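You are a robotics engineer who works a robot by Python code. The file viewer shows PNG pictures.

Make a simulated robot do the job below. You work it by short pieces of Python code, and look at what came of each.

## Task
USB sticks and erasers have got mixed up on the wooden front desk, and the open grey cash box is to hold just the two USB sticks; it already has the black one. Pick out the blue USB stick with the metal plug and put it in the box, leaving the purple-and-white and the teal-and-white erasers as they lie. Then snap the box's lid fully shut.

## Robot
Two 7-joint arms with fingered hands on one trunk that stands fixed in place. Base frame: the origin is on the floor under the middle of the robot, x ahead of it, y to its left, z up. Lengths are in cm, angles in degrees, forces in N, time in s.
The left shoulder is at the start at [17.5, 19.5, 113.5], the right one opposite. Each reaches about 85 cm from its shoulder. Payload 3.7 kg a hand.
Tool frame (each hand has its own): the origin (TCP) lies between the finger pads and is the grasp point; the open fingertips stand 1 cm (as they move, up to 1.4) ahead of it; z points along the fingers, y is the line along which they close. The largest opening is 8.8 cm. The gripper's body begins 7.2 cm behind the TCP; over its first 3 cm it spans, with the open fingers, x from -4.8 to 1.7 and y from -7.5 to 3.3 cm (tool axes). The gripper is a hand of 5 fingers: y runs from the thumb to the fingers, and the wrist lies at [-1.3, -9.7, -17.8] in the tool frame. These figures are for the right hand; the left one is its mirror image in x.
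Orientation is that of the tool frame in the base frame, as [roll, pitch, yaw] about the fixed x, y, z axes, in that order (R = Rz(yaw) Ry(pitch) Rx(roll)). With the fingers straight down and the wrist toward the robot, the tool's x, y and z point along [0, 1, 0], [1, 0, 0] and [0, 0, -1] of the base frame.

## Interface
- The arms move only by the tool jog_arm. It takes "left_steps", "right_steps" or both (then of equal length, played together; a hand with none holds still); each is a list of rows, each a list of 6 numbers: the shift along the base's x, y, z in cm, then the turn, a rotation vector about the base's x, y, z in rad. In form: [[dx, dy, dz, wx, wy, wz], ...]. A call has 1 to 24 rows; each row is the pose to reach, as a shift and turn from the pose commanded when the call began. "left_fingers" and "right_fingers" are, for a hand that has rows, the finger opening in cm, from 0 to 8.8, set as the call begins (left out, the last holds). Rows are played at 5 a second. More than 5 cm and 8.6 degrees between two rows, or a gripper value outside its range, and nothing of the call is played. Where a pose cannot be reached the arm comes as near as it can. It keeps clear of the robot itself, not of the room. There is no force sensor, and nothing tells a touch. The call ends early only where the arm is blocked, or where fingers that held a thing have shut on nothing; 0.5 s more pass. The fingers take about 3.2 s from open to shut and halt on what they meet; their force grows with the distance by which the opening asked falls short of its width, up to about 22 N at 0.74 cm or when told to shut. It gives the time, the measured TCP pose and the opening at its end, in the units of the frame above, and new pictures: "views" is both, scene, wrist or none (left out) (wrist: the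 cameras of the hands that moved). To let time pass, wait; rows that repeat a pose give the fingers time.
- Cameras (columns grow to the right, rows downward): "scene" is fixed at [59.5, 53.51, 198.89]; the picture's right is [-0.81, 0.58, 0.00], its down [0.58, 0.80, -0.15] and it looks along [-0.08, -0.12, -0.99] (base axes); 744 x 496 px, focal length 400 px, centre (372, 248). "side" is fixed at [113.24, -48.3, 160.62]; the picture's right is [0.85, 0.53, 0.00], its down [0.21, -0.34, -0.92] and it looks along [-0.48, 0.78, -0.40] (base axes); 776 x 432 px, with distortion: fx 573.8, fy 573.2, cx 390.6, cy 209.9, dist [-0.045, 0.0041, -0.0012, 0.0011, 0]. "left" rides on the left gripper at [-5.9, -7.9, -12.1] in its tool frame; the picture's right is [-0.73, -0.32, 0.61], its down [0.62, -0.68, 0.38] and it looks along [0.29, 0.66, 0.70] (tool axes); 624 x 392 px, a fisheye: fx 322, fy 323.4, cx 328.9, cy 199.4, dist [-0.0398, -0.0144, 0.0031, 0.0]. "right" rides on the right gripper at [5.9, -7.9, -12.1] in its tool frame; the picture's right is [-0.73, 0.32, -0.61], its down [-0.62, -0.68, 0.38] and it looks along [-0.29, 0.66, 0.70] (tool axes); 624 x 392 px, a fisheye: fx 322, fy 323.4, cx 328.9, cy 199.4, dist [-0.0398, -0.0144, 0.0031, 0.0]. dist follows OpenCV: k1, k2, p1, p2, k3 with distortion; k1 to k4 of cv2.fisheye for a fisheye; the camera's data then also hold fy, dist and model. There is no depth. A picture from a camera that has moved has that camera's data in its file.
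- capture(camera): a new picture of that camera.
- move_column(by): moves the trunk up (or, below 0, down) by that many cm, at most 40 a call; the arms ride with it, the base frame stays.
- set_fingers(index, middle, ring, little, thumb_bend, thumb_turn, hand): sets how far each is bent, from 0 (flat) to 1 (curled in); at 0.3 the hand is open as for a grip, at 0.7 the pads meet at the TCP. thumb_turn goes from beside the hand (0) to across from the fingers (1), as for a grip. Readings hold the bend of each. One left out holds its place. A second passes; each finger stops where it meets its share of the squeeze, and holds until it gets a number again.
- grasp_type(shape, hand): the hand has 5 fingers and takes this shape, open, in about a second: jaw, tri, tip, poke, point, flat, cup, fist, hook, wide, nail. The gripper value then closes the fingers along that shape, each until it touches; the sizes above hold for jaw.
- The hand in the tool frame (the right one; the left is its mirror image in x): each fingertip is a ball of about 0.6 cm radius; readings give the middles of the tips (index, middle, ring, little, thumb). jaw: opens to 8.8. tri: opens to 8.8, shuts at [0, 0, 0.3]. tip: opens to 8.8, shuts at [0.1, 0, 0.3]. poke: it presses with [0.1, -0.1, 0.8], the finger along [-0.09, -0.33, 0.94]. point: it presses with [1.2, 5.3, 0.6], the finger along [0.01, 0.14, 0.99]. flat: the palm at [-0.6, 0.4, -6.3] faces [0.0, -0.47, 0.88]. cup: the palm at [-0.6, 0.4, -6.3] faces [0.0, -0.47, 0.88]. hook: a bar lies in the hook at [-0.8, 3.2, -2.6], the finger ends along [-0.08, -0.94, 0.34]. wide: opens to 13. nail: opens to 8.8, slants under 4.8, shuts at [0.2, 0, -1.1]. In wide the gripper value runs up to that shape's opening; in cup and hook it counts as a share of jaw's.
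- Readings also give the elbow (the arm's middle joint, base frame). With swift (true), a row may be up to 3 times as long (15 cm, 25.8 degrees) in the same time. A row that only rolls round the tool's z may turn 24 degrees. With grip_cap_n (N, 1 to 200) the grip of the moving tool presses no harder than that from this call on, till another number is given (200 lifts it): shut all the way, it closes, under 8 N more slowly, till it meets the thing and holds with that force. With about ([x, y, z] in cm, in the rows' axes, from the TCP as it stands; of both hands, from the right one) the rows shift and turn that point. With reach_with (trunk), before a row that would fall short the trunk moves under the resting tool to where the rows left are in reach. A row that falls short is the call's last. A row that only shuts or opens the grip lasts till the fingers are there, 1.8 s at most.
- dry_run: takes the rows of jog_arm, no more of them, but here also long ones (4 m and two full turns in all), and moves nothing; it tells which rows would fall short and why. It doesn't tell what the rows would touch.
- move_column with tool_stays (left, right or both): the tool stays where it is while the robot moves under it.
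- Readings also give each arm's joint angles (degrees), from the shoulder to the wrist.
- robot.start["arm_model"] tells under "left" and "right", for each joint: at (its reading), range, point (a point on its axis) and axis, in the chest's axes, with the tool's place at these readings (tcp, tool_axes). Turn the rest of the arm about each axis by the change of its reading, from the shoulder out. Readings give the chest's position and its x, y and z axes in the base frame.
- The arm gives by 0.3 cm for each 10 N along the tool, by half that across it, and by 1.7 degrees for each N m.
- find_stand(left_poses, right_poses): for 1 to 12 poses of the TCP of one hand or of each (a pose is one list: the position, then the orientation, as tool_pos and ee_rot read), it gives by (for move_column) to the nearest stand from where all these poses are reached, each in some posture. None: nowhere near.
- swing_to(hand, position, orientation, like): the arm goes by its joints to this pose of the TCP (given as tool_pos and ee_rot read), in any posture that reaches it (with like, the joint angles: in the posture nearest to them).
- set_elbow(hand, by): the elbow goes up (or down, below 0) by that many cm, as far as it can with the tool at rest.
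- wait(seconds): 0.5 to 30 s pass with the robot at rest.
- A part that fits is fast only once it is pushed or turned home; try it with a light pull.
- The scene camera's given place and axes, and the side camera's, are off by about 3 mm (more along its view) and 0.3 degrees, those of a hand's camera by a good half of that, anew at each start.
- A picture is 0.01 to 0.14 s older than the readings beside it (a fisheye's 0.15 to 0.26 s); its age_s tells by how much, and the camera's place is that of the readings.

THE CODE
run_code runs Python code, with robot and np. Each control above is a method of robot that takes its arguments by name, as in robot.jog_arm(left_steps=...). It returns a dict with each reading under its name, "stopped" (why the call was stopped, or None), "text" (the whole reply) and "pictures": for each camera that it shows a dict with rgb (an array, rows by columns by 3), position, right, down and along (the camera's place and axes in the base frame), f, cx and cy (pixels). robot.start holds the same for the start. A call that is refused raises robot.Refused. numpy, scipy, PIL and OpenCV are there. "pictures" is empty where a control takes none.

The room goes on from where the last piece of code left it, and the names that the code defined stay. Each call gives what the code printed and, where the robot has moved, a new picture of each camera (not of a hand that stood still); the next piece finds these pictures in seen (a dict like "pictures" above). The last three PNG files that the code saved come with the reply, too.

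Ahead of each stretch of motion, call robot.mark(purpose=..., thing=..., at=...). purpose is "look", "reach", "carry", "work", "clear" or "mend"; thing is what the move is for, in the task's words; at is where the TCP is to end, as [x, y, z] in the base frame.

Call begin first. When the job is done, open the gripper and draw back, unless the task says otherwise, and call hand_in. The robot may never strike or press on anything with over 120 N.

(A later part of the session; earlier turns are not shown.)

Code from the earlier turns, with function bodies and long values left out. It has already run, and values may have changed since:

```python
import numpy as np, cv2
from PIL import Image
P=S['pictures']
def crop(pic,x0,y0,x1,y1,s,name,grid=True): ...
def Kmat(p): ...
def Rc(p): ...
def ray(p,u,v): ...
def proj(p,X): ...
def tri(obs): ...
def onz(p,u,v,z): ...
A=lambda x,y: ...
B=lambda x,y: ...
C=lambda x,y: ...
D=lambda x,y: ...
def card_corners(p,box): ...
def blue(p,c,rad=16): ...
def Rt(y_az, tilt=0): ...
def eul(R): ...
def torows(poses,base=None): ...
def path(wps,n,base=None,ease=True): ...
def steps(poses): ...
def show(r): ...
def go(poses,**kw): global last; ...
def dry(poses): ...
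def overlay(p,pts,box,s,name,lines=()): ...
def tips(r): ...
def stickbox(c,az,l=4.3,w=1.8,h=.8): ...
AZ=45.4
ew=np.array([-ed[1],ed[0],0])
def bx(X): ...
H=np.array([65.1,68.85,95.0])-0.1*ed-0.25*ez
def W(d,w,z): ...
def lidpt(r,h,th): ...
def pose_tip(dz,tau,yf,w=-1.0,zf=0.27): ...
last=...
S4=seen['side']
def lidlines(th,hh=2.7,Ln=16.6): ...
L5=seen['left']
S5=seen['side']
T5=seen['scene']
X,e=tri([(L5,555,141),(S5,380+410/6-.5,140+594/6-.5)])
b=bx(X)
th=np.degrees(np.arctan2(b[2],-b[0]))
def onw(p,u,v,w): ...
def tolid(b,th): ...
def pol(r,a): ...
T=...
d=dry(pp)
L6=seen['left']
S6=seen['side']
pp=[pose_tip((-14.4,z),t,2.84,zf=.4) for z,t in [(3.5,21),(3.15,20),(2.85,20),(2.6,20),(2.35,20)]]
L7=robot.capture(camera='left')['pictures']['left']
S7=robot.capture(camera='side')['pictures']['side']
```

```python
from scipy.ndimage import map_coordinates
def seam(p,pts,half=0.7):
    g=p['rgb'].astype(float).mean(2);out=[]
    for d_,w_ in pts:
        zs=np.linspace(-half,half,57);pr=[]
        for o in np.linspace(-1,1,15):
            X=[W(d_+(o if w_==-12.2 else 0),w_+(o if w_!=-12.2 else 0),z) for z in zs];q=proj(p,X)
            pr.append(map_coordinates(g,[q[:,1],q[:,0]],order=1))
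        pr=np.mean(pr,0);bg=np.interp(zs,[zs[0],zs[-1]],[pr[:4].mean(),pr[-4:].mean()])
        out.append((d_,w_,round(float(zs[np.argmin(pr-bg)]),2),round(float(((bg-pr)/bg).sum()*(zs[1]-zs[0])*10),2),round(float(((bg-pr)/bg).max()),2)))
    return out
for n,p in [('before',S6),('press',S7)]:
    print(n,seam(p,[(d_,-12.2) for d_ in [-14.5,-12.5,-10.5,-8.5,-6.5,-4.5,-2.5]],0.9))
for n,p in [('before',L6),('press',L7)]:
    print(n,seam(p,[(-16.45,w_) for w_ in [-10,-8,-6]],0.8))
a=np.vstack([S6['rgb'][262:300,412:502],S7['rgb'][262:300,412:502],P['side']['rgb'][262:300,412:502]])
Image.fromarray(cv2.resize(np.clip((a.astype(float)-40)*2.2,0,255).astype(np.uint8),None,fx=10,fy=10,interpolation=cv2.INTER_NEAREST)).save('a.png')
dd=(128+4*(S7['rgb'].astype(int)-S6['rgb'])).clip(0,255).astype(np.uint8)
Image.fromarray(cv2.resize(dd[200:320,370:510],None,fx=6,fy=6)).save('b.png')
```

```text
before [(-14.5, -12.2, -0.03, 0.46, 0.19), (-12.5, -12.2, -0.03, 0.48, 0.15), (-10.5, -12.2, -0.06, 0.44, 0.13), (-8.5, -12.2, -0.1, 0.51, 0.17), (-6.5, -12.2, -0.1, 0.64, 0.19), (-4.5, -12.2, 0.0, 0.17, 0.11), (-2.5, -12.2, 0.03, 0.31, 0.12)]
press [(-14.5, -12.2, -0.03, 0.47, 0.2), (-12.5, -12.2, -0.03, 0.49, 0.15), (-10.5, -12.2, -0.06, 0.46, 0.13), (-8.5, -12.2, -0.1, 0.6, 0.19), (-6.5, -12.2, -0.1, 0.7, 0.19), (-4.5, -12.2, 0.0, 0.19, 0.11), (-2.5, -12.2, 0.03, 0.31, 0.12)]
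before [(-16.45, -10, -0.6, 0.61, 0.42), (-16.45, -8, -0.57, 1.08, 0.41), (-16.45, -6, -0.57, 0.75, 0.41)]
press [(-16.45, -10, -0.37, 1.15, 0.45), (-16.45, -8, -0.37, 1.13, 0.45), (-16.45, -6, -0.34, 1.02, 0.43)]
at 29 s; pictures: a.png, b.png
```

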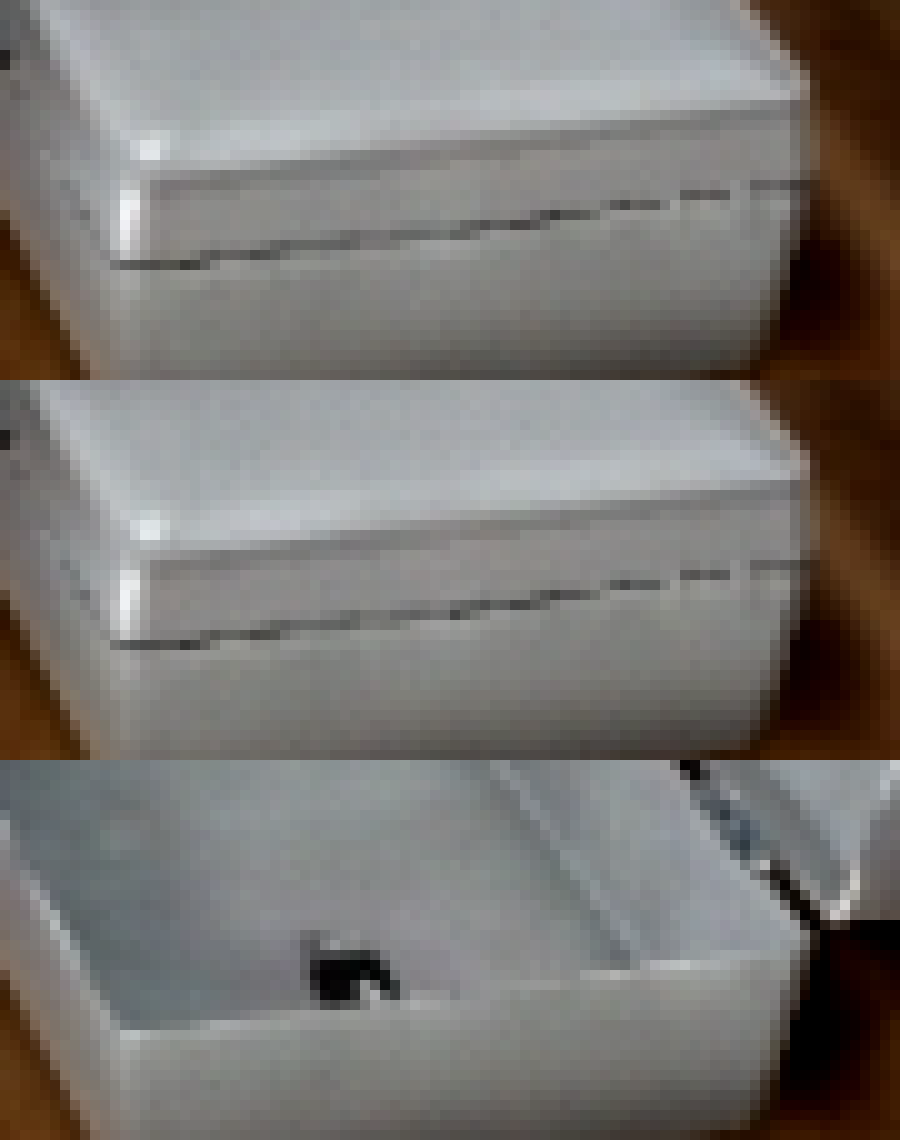

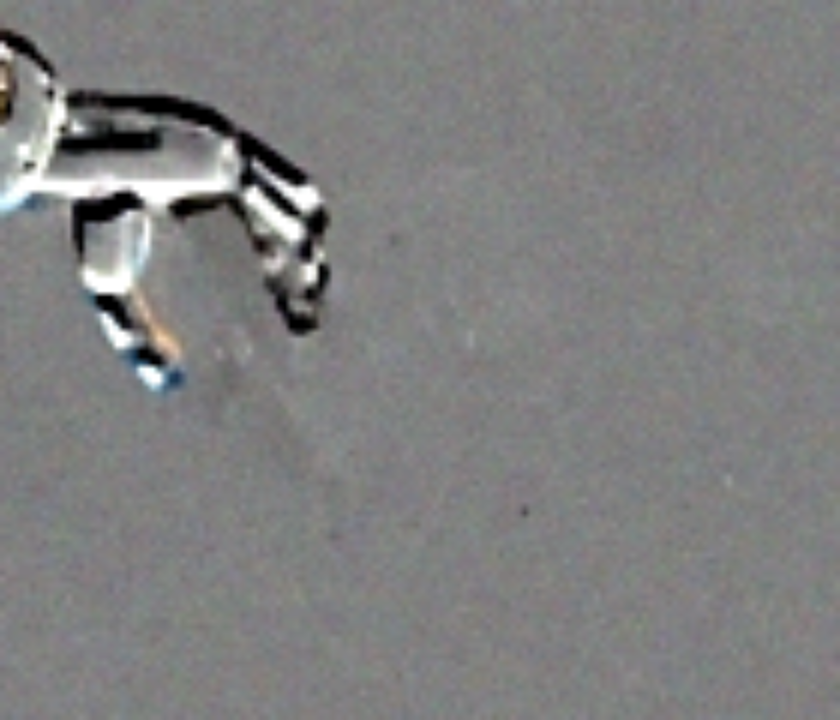

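```python
def prof(g,p,d_,zs,hw=0.9):
    return np.mean([map_coordinates(g,proj(p,[W(d_+o,-12.2,z) for z in zs])[:,::-1].T,order=3) for o in np.linspace(-hw,hw,17)],0)
import scipy.ndimage as nd
gc=np.mean([robot.capture(camera='side')['pictures']['side']['rgb'].astype(float).mean(2) for _ in range(2)]+[S7['rgb'].astype(float).mean(2)],0)
go_=np.mean([x['rgb'].astype(float).mean(2) for x in (P['side'],S4)],0)
zs=np.linspace(-1,3,81)
img=np.zeros((600,900,3),np.uint8)+255
res=[]
for i,d_ in enumerate([-14.3,-12.4,-10.5,-8.6,-6.7,-4.8,-2.9]):
    a=prof(gc,S7,d_,zs);b=prof(go_,S7,d_,zs)
    ga=np.gradient(a);m=(zs>1.6)&(zs<2.7);w=np.clip(ga[m],0,None)**2;zc=(zs[m]*w).sum()/w.sum()
    m2=abs(zs)<.5;zsm=zs[m2][np.argmin(a[m2])]
    zr=zs[m2][np.argmax(b[m2])]
    res.append((d_,zc,zsm,zr));print(d_,round(zc,3),round(zsm,2),round(zr,2))
    col=(int(255*i/6),0,int(255-255*i/6))
    cv2.polylines(img,[np.stack([(zs+1)*220,590-(a-80)*8],1).astype(np.int32)],False,col,1)
res=np.array(res)
print('angles deg (edge, seam, rim):',[round(-np.degrees(np.polyfit(res[:,0],res[:,k],1)[0]),2) for k in (1,2,3)])
Image.fromarray(img).save('a.png')
```

```text
-14.3 2.254 0.0 -0.35
-12.4 2.262 0.0 -0.4
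-10.5 2.273 -0.05 -0.4
-8.6 2.282 -0.1 -0.45
-6.7 2.242 -0.1 -0.25
-4.8 2.226 0.0 -0.25
-2.9 2.213 0.0 -0.25
angles deg (edge, seam, rim): [np.float64(0.24), np.float64(0.05), np.float64(-0.81)]
at 29 s; pictures: a.png
```

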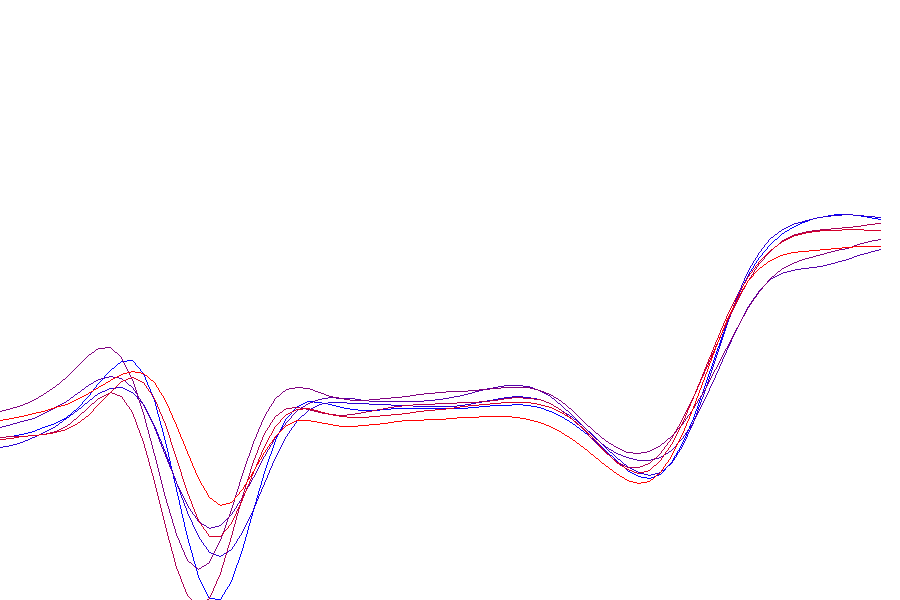

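```python
pp=[pose_tip((-14.4,z),20,2.84,zf=.4) for z in [2.1,1.85,1.6]]
robot.mark(purpose='work',thing="cash box's lid",at=[round(float(x),1) for x in pp[-1][0]])
r=go(pp)
print('commanded',pp[-1][0].round(2),eul(pp[-1][1]))
print(np.array([bx(t) for t in tips(last)]))
L8=robot.capture(camera='left')['pictures']['left'];S8=robot.capture(camera='side')['pictures']['side']
crop(L8,380,100,560,280,5,'a.png')
print(seam(L8,[(-16.45,w_) for w_ in [-10,-8,-6]],0.8))
dd=(128+4*(S8['rgb'].astype(int)-S6['rgb'])).clip(0,255).astype(np.uint8)
Image.fromarray(cv2.resize(dd[200:320,370:510],None,fx=6,fy=6)).save('b.png')
overlay(S8,[],(350,190,510,320),6,'c.png')
```

```text
stopped None
time_s 29.4
left_tool_pos [53.61, 55.94, 97.07]
left_ee_rot [158.0, -0.3, 135.4]
left_gripper_width 4.53
left_shape jaw
left_bend [0.5, 0.49, 0.5, 0.5, 0.5, 1.0]
left_fingertips [[-0.46, 2.84, 0.29], [0.91, 2.92, 0.27], [2.3, 2.81, -0.01], [3.62, 2.98, -1.09], [-0.01, -2.83, 0.33]]
left_joint angles [50.1, 111.9, -47.5, 122.5, 27.0, -54.2, 103.1]
left_elbow [14.81, 51.26, 123.74]
chest position [15.62, -0.22, 114.36]
commanded [53.66 55.83 95.75] [160.0, 0.0, 135.4]
[[-14.42  -1.35   3.11]
 [-14.35   0.02   3.17]
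 [-14.56   1.41   3.39]
 [-14.81   2.73   4.47]
 [-19.66  -0.89   0.95]]
[(-16.45, -10, -0.49, 1.74, 0.5), (-16.45, -8, -0.46, 1.57, 0.44), (-16.45, -6, -0.46, 1.35, 0.46)]
at 29 s; pictures: scene, side, a.png, b.png, c.png
```

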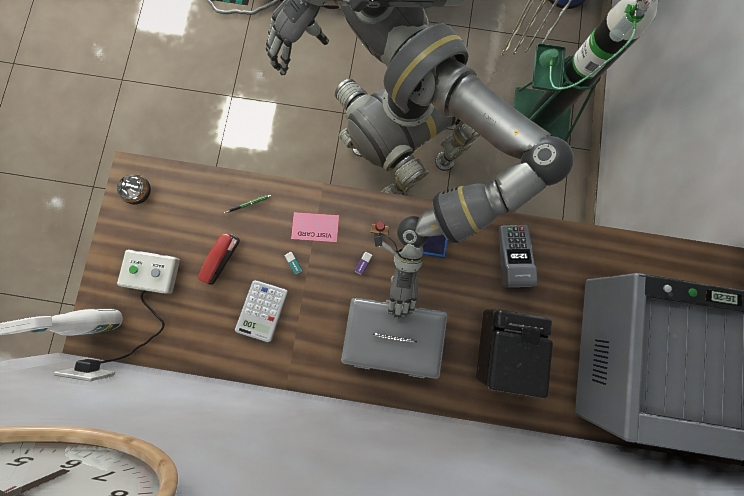

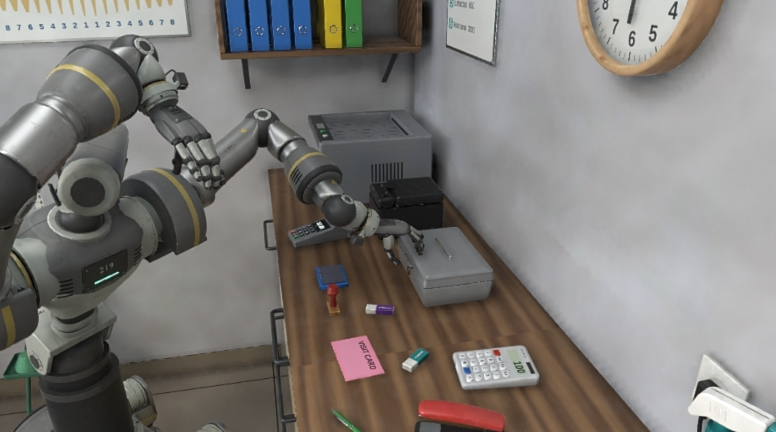

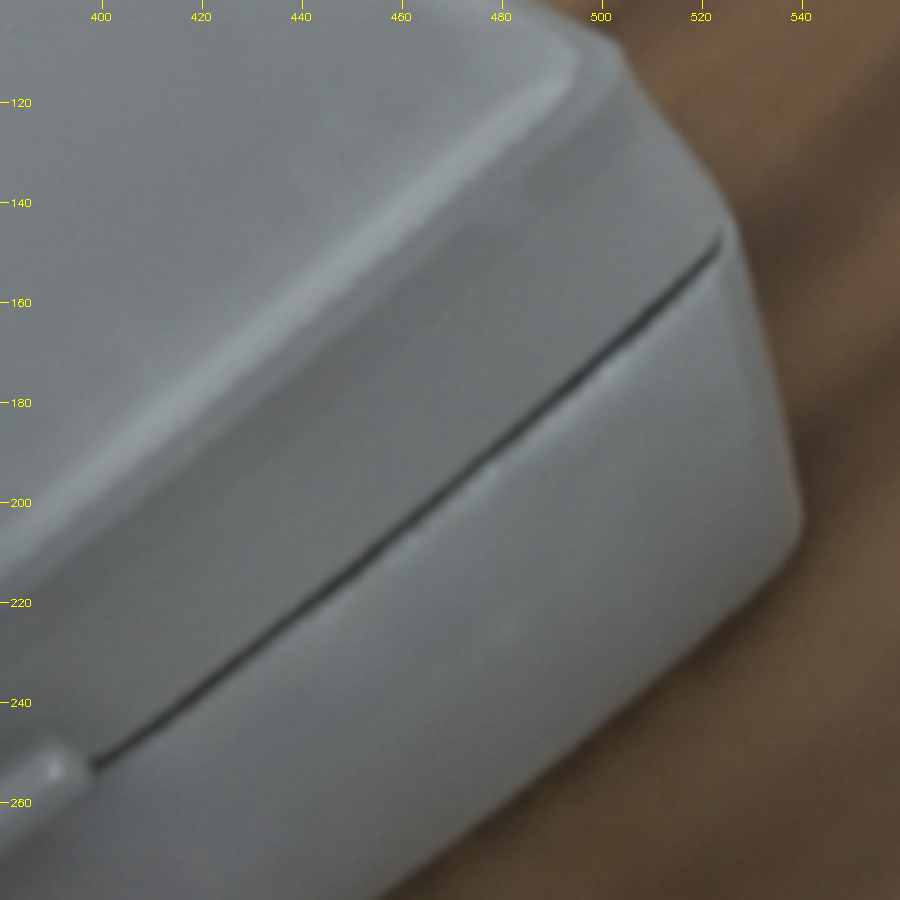

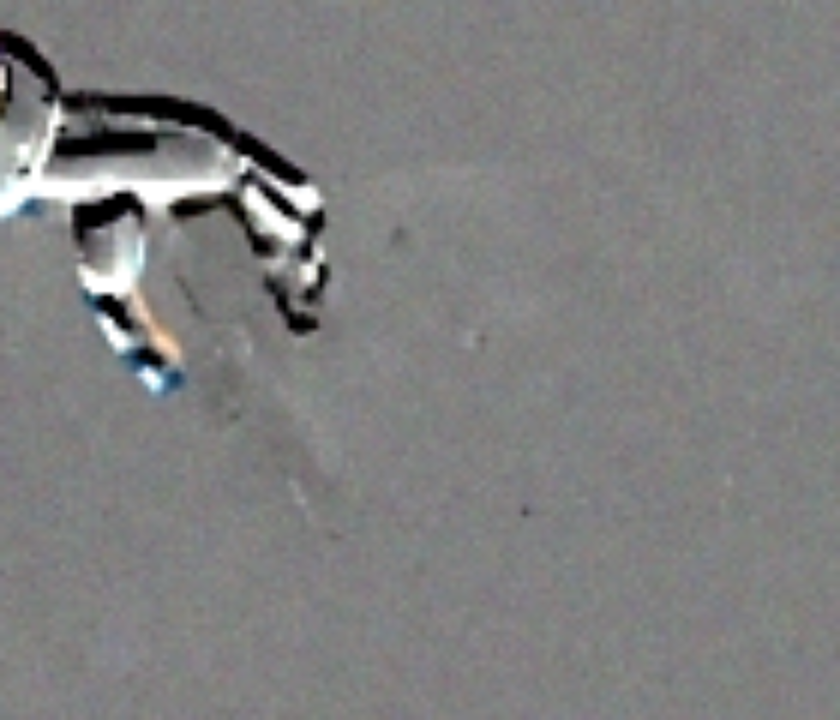

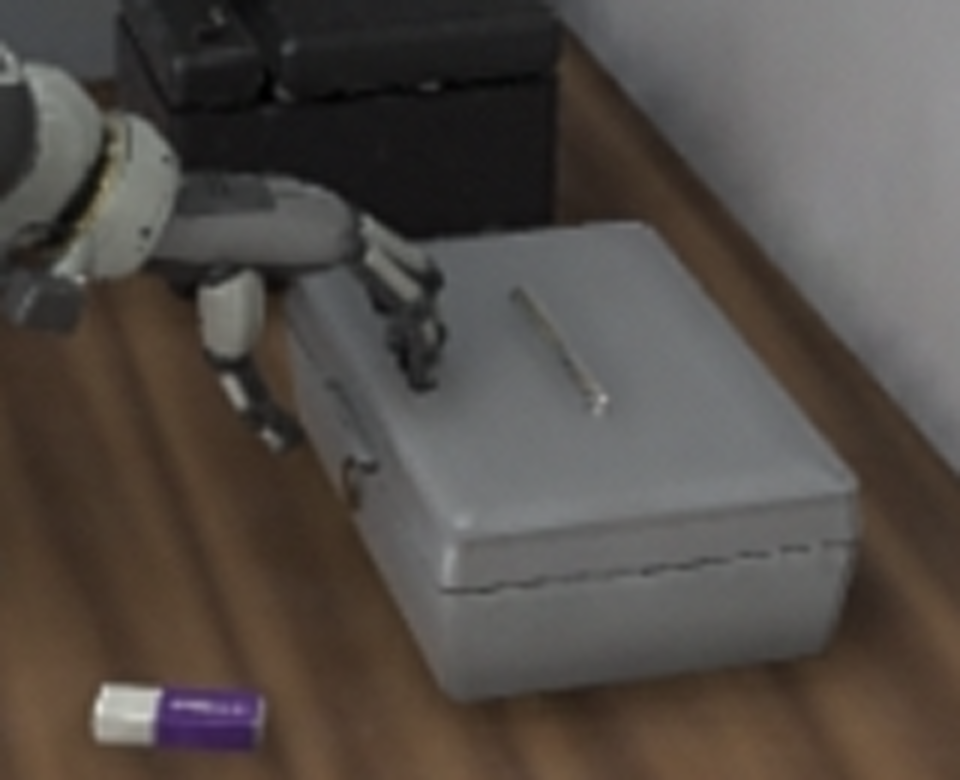

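```python
endp=W(-25,-1,18)
robot.mark(purpose='clear',thing="cash box's lid",at=[round(float(x),1) for x in endp])
r=go([pose_tip((-14.4,z),20,2.84,zf=.4) for z in [2.8,4.6]])
pp=path([(W(-19,-1,9),Rt(AZ,20)),(endp,Rt(AZ,20))],7);print(steps(pp))
r=go(pp,left_fingers=8.8)
S9=robot.capture(camera='side')['pictures']['side'];T9=robot.capture(camera='scene')['pictures']['scene']
overlay(S9,[],(350,190,510,380),5,'a.png')
dd=(128+4*(S9['rgb'].astype(int)-S8['rgb'])).clip(0,255).astype(np.uint8)
Image.fromarray(cv2.resize(dd[200:320,370:510],None,fx=6,fy=6)).save('b.png')
dd=(128+3*(T9['rgb'].astype(int)-P['scene']['rgb'])).clip(0,255).astype(np.uint8)
Image.fromarray(cv2.resize(dd[150:450,90:640],None,fx=2,fy=2)).save('c.png')
```

```text
stopped None
time_s 30.4
left_tool_pos [53.48, 56.01, 98.62]
left_ee_rot [160.0, -0.2, 135.3]
left_gripper_width 4.33
left_shape jaw
left_bend [0.5, 0.5, 0.5, 0.5, 0.5, 1.0]
left_fingertips [[-0.53, 2.72, 0.29], [0.91, 2.73, 0.42], [2.3, 2.81, -0.01], [3.62, 2.98, -1.09], [-0.01, -2.83, 0.33]]
left_joint angles [49.1, 115.4, -44.6, 122.6, 33.3, -52.0, 100.4]
left_elbow [14.71, 50.47, 125.89]
chest position [15.84, -0.01, 114.28]
(np.float64(2.8970325598396087), np.float64(0.0))
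stopped None
time_s 32.2
left_tool_pos [48.14, 50.44, 112.84]
left_ee_rot [160.0, -0.1, 135.1]
left_gripper_width 8.29
left_shape jaw
left_bend [0.3, 0.3, 0.3, 0.3, 0.34, 0.97]
left_fingertips [[-0.57, 4.93, 0.12], [0.91, 5.03, 0.43], [2.28, 5.12, -0.08], [3.7, 4.79, -1.61], [-0.07, -5.05, 0.04]]
left_joint angles [62.8, 132.4, -33.8, 133.0, 62.8, -56.8, 84.4]
left_elbow [6.57, 45.27, 131.96]
chest position [15.79, -0.03, 114.31]
at 32 s; pictures: scene, left, side, a.png, b.png, c.png
```

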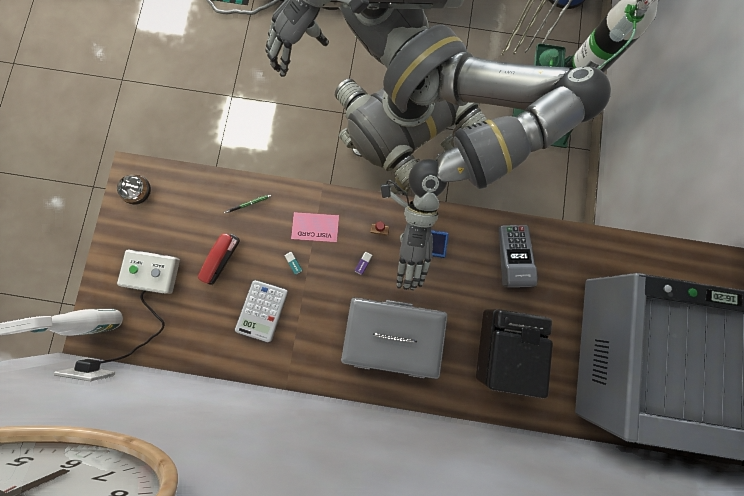

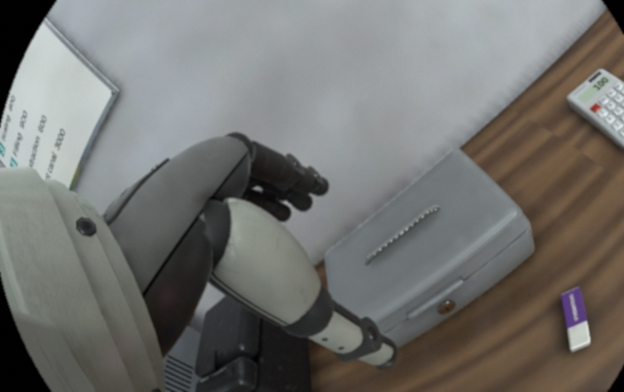

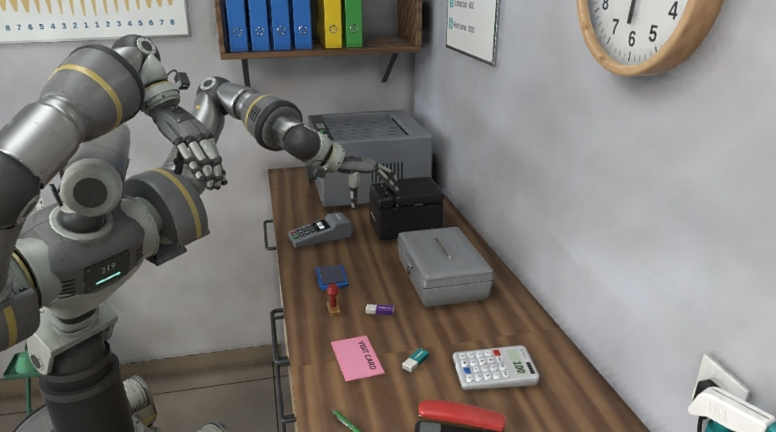

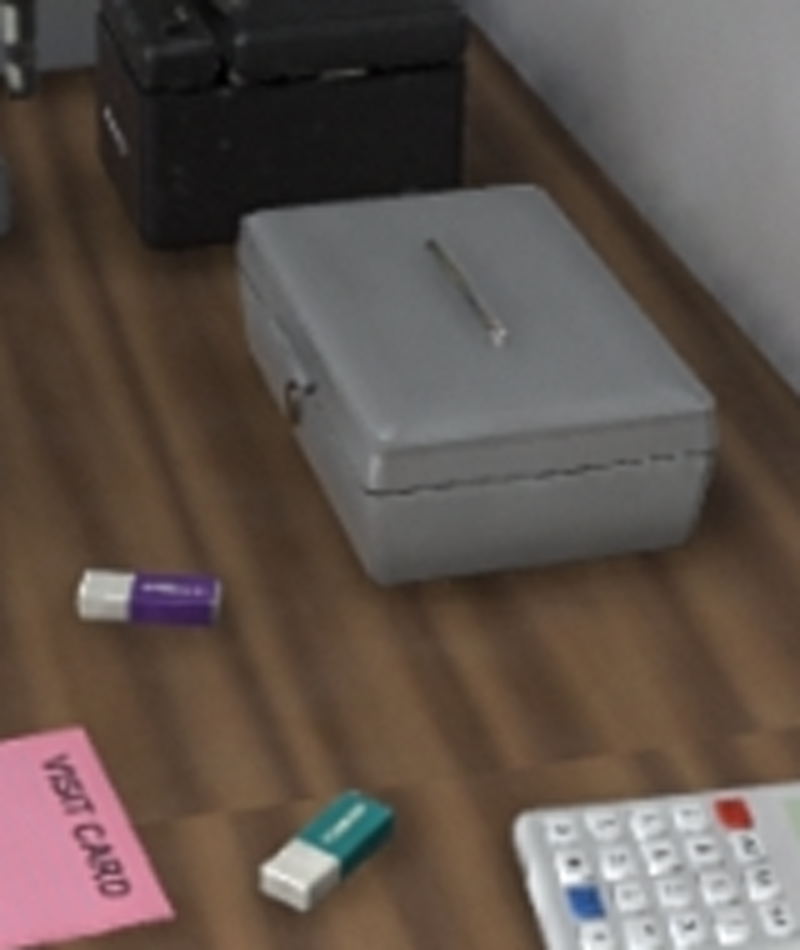

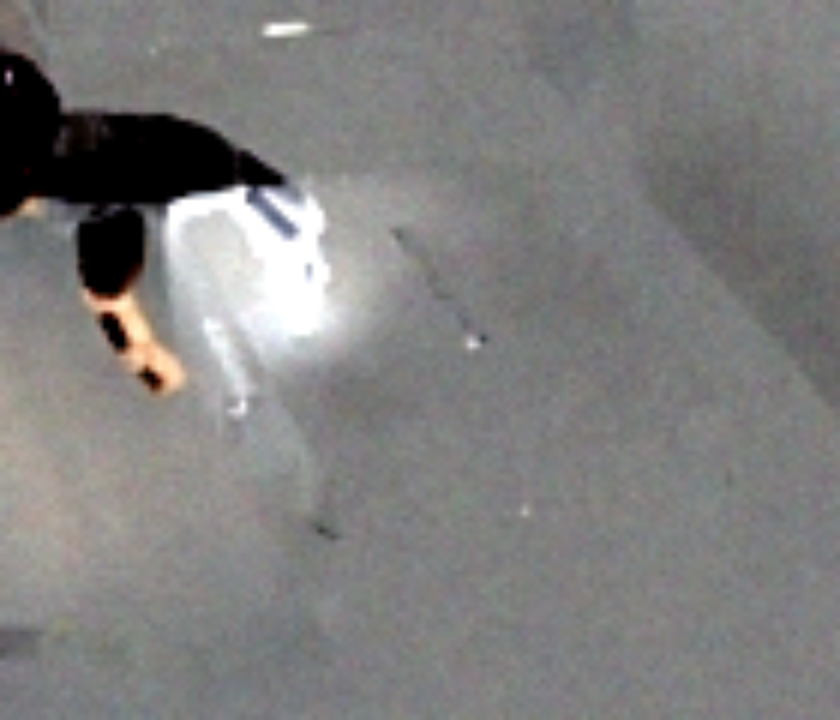

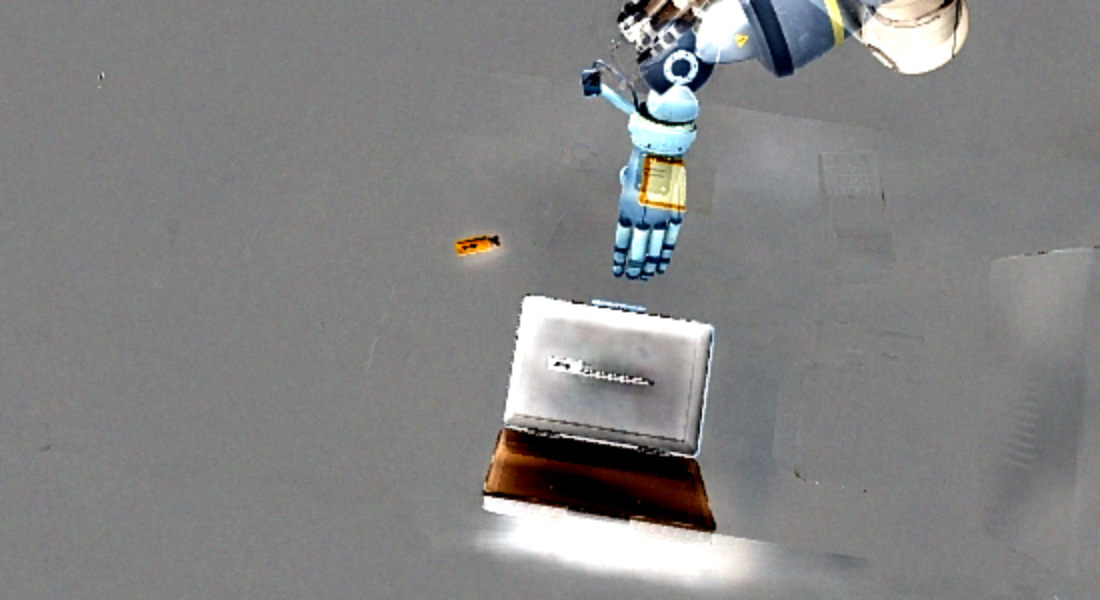

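Request:
hand_in()

```text
Handed in.
```

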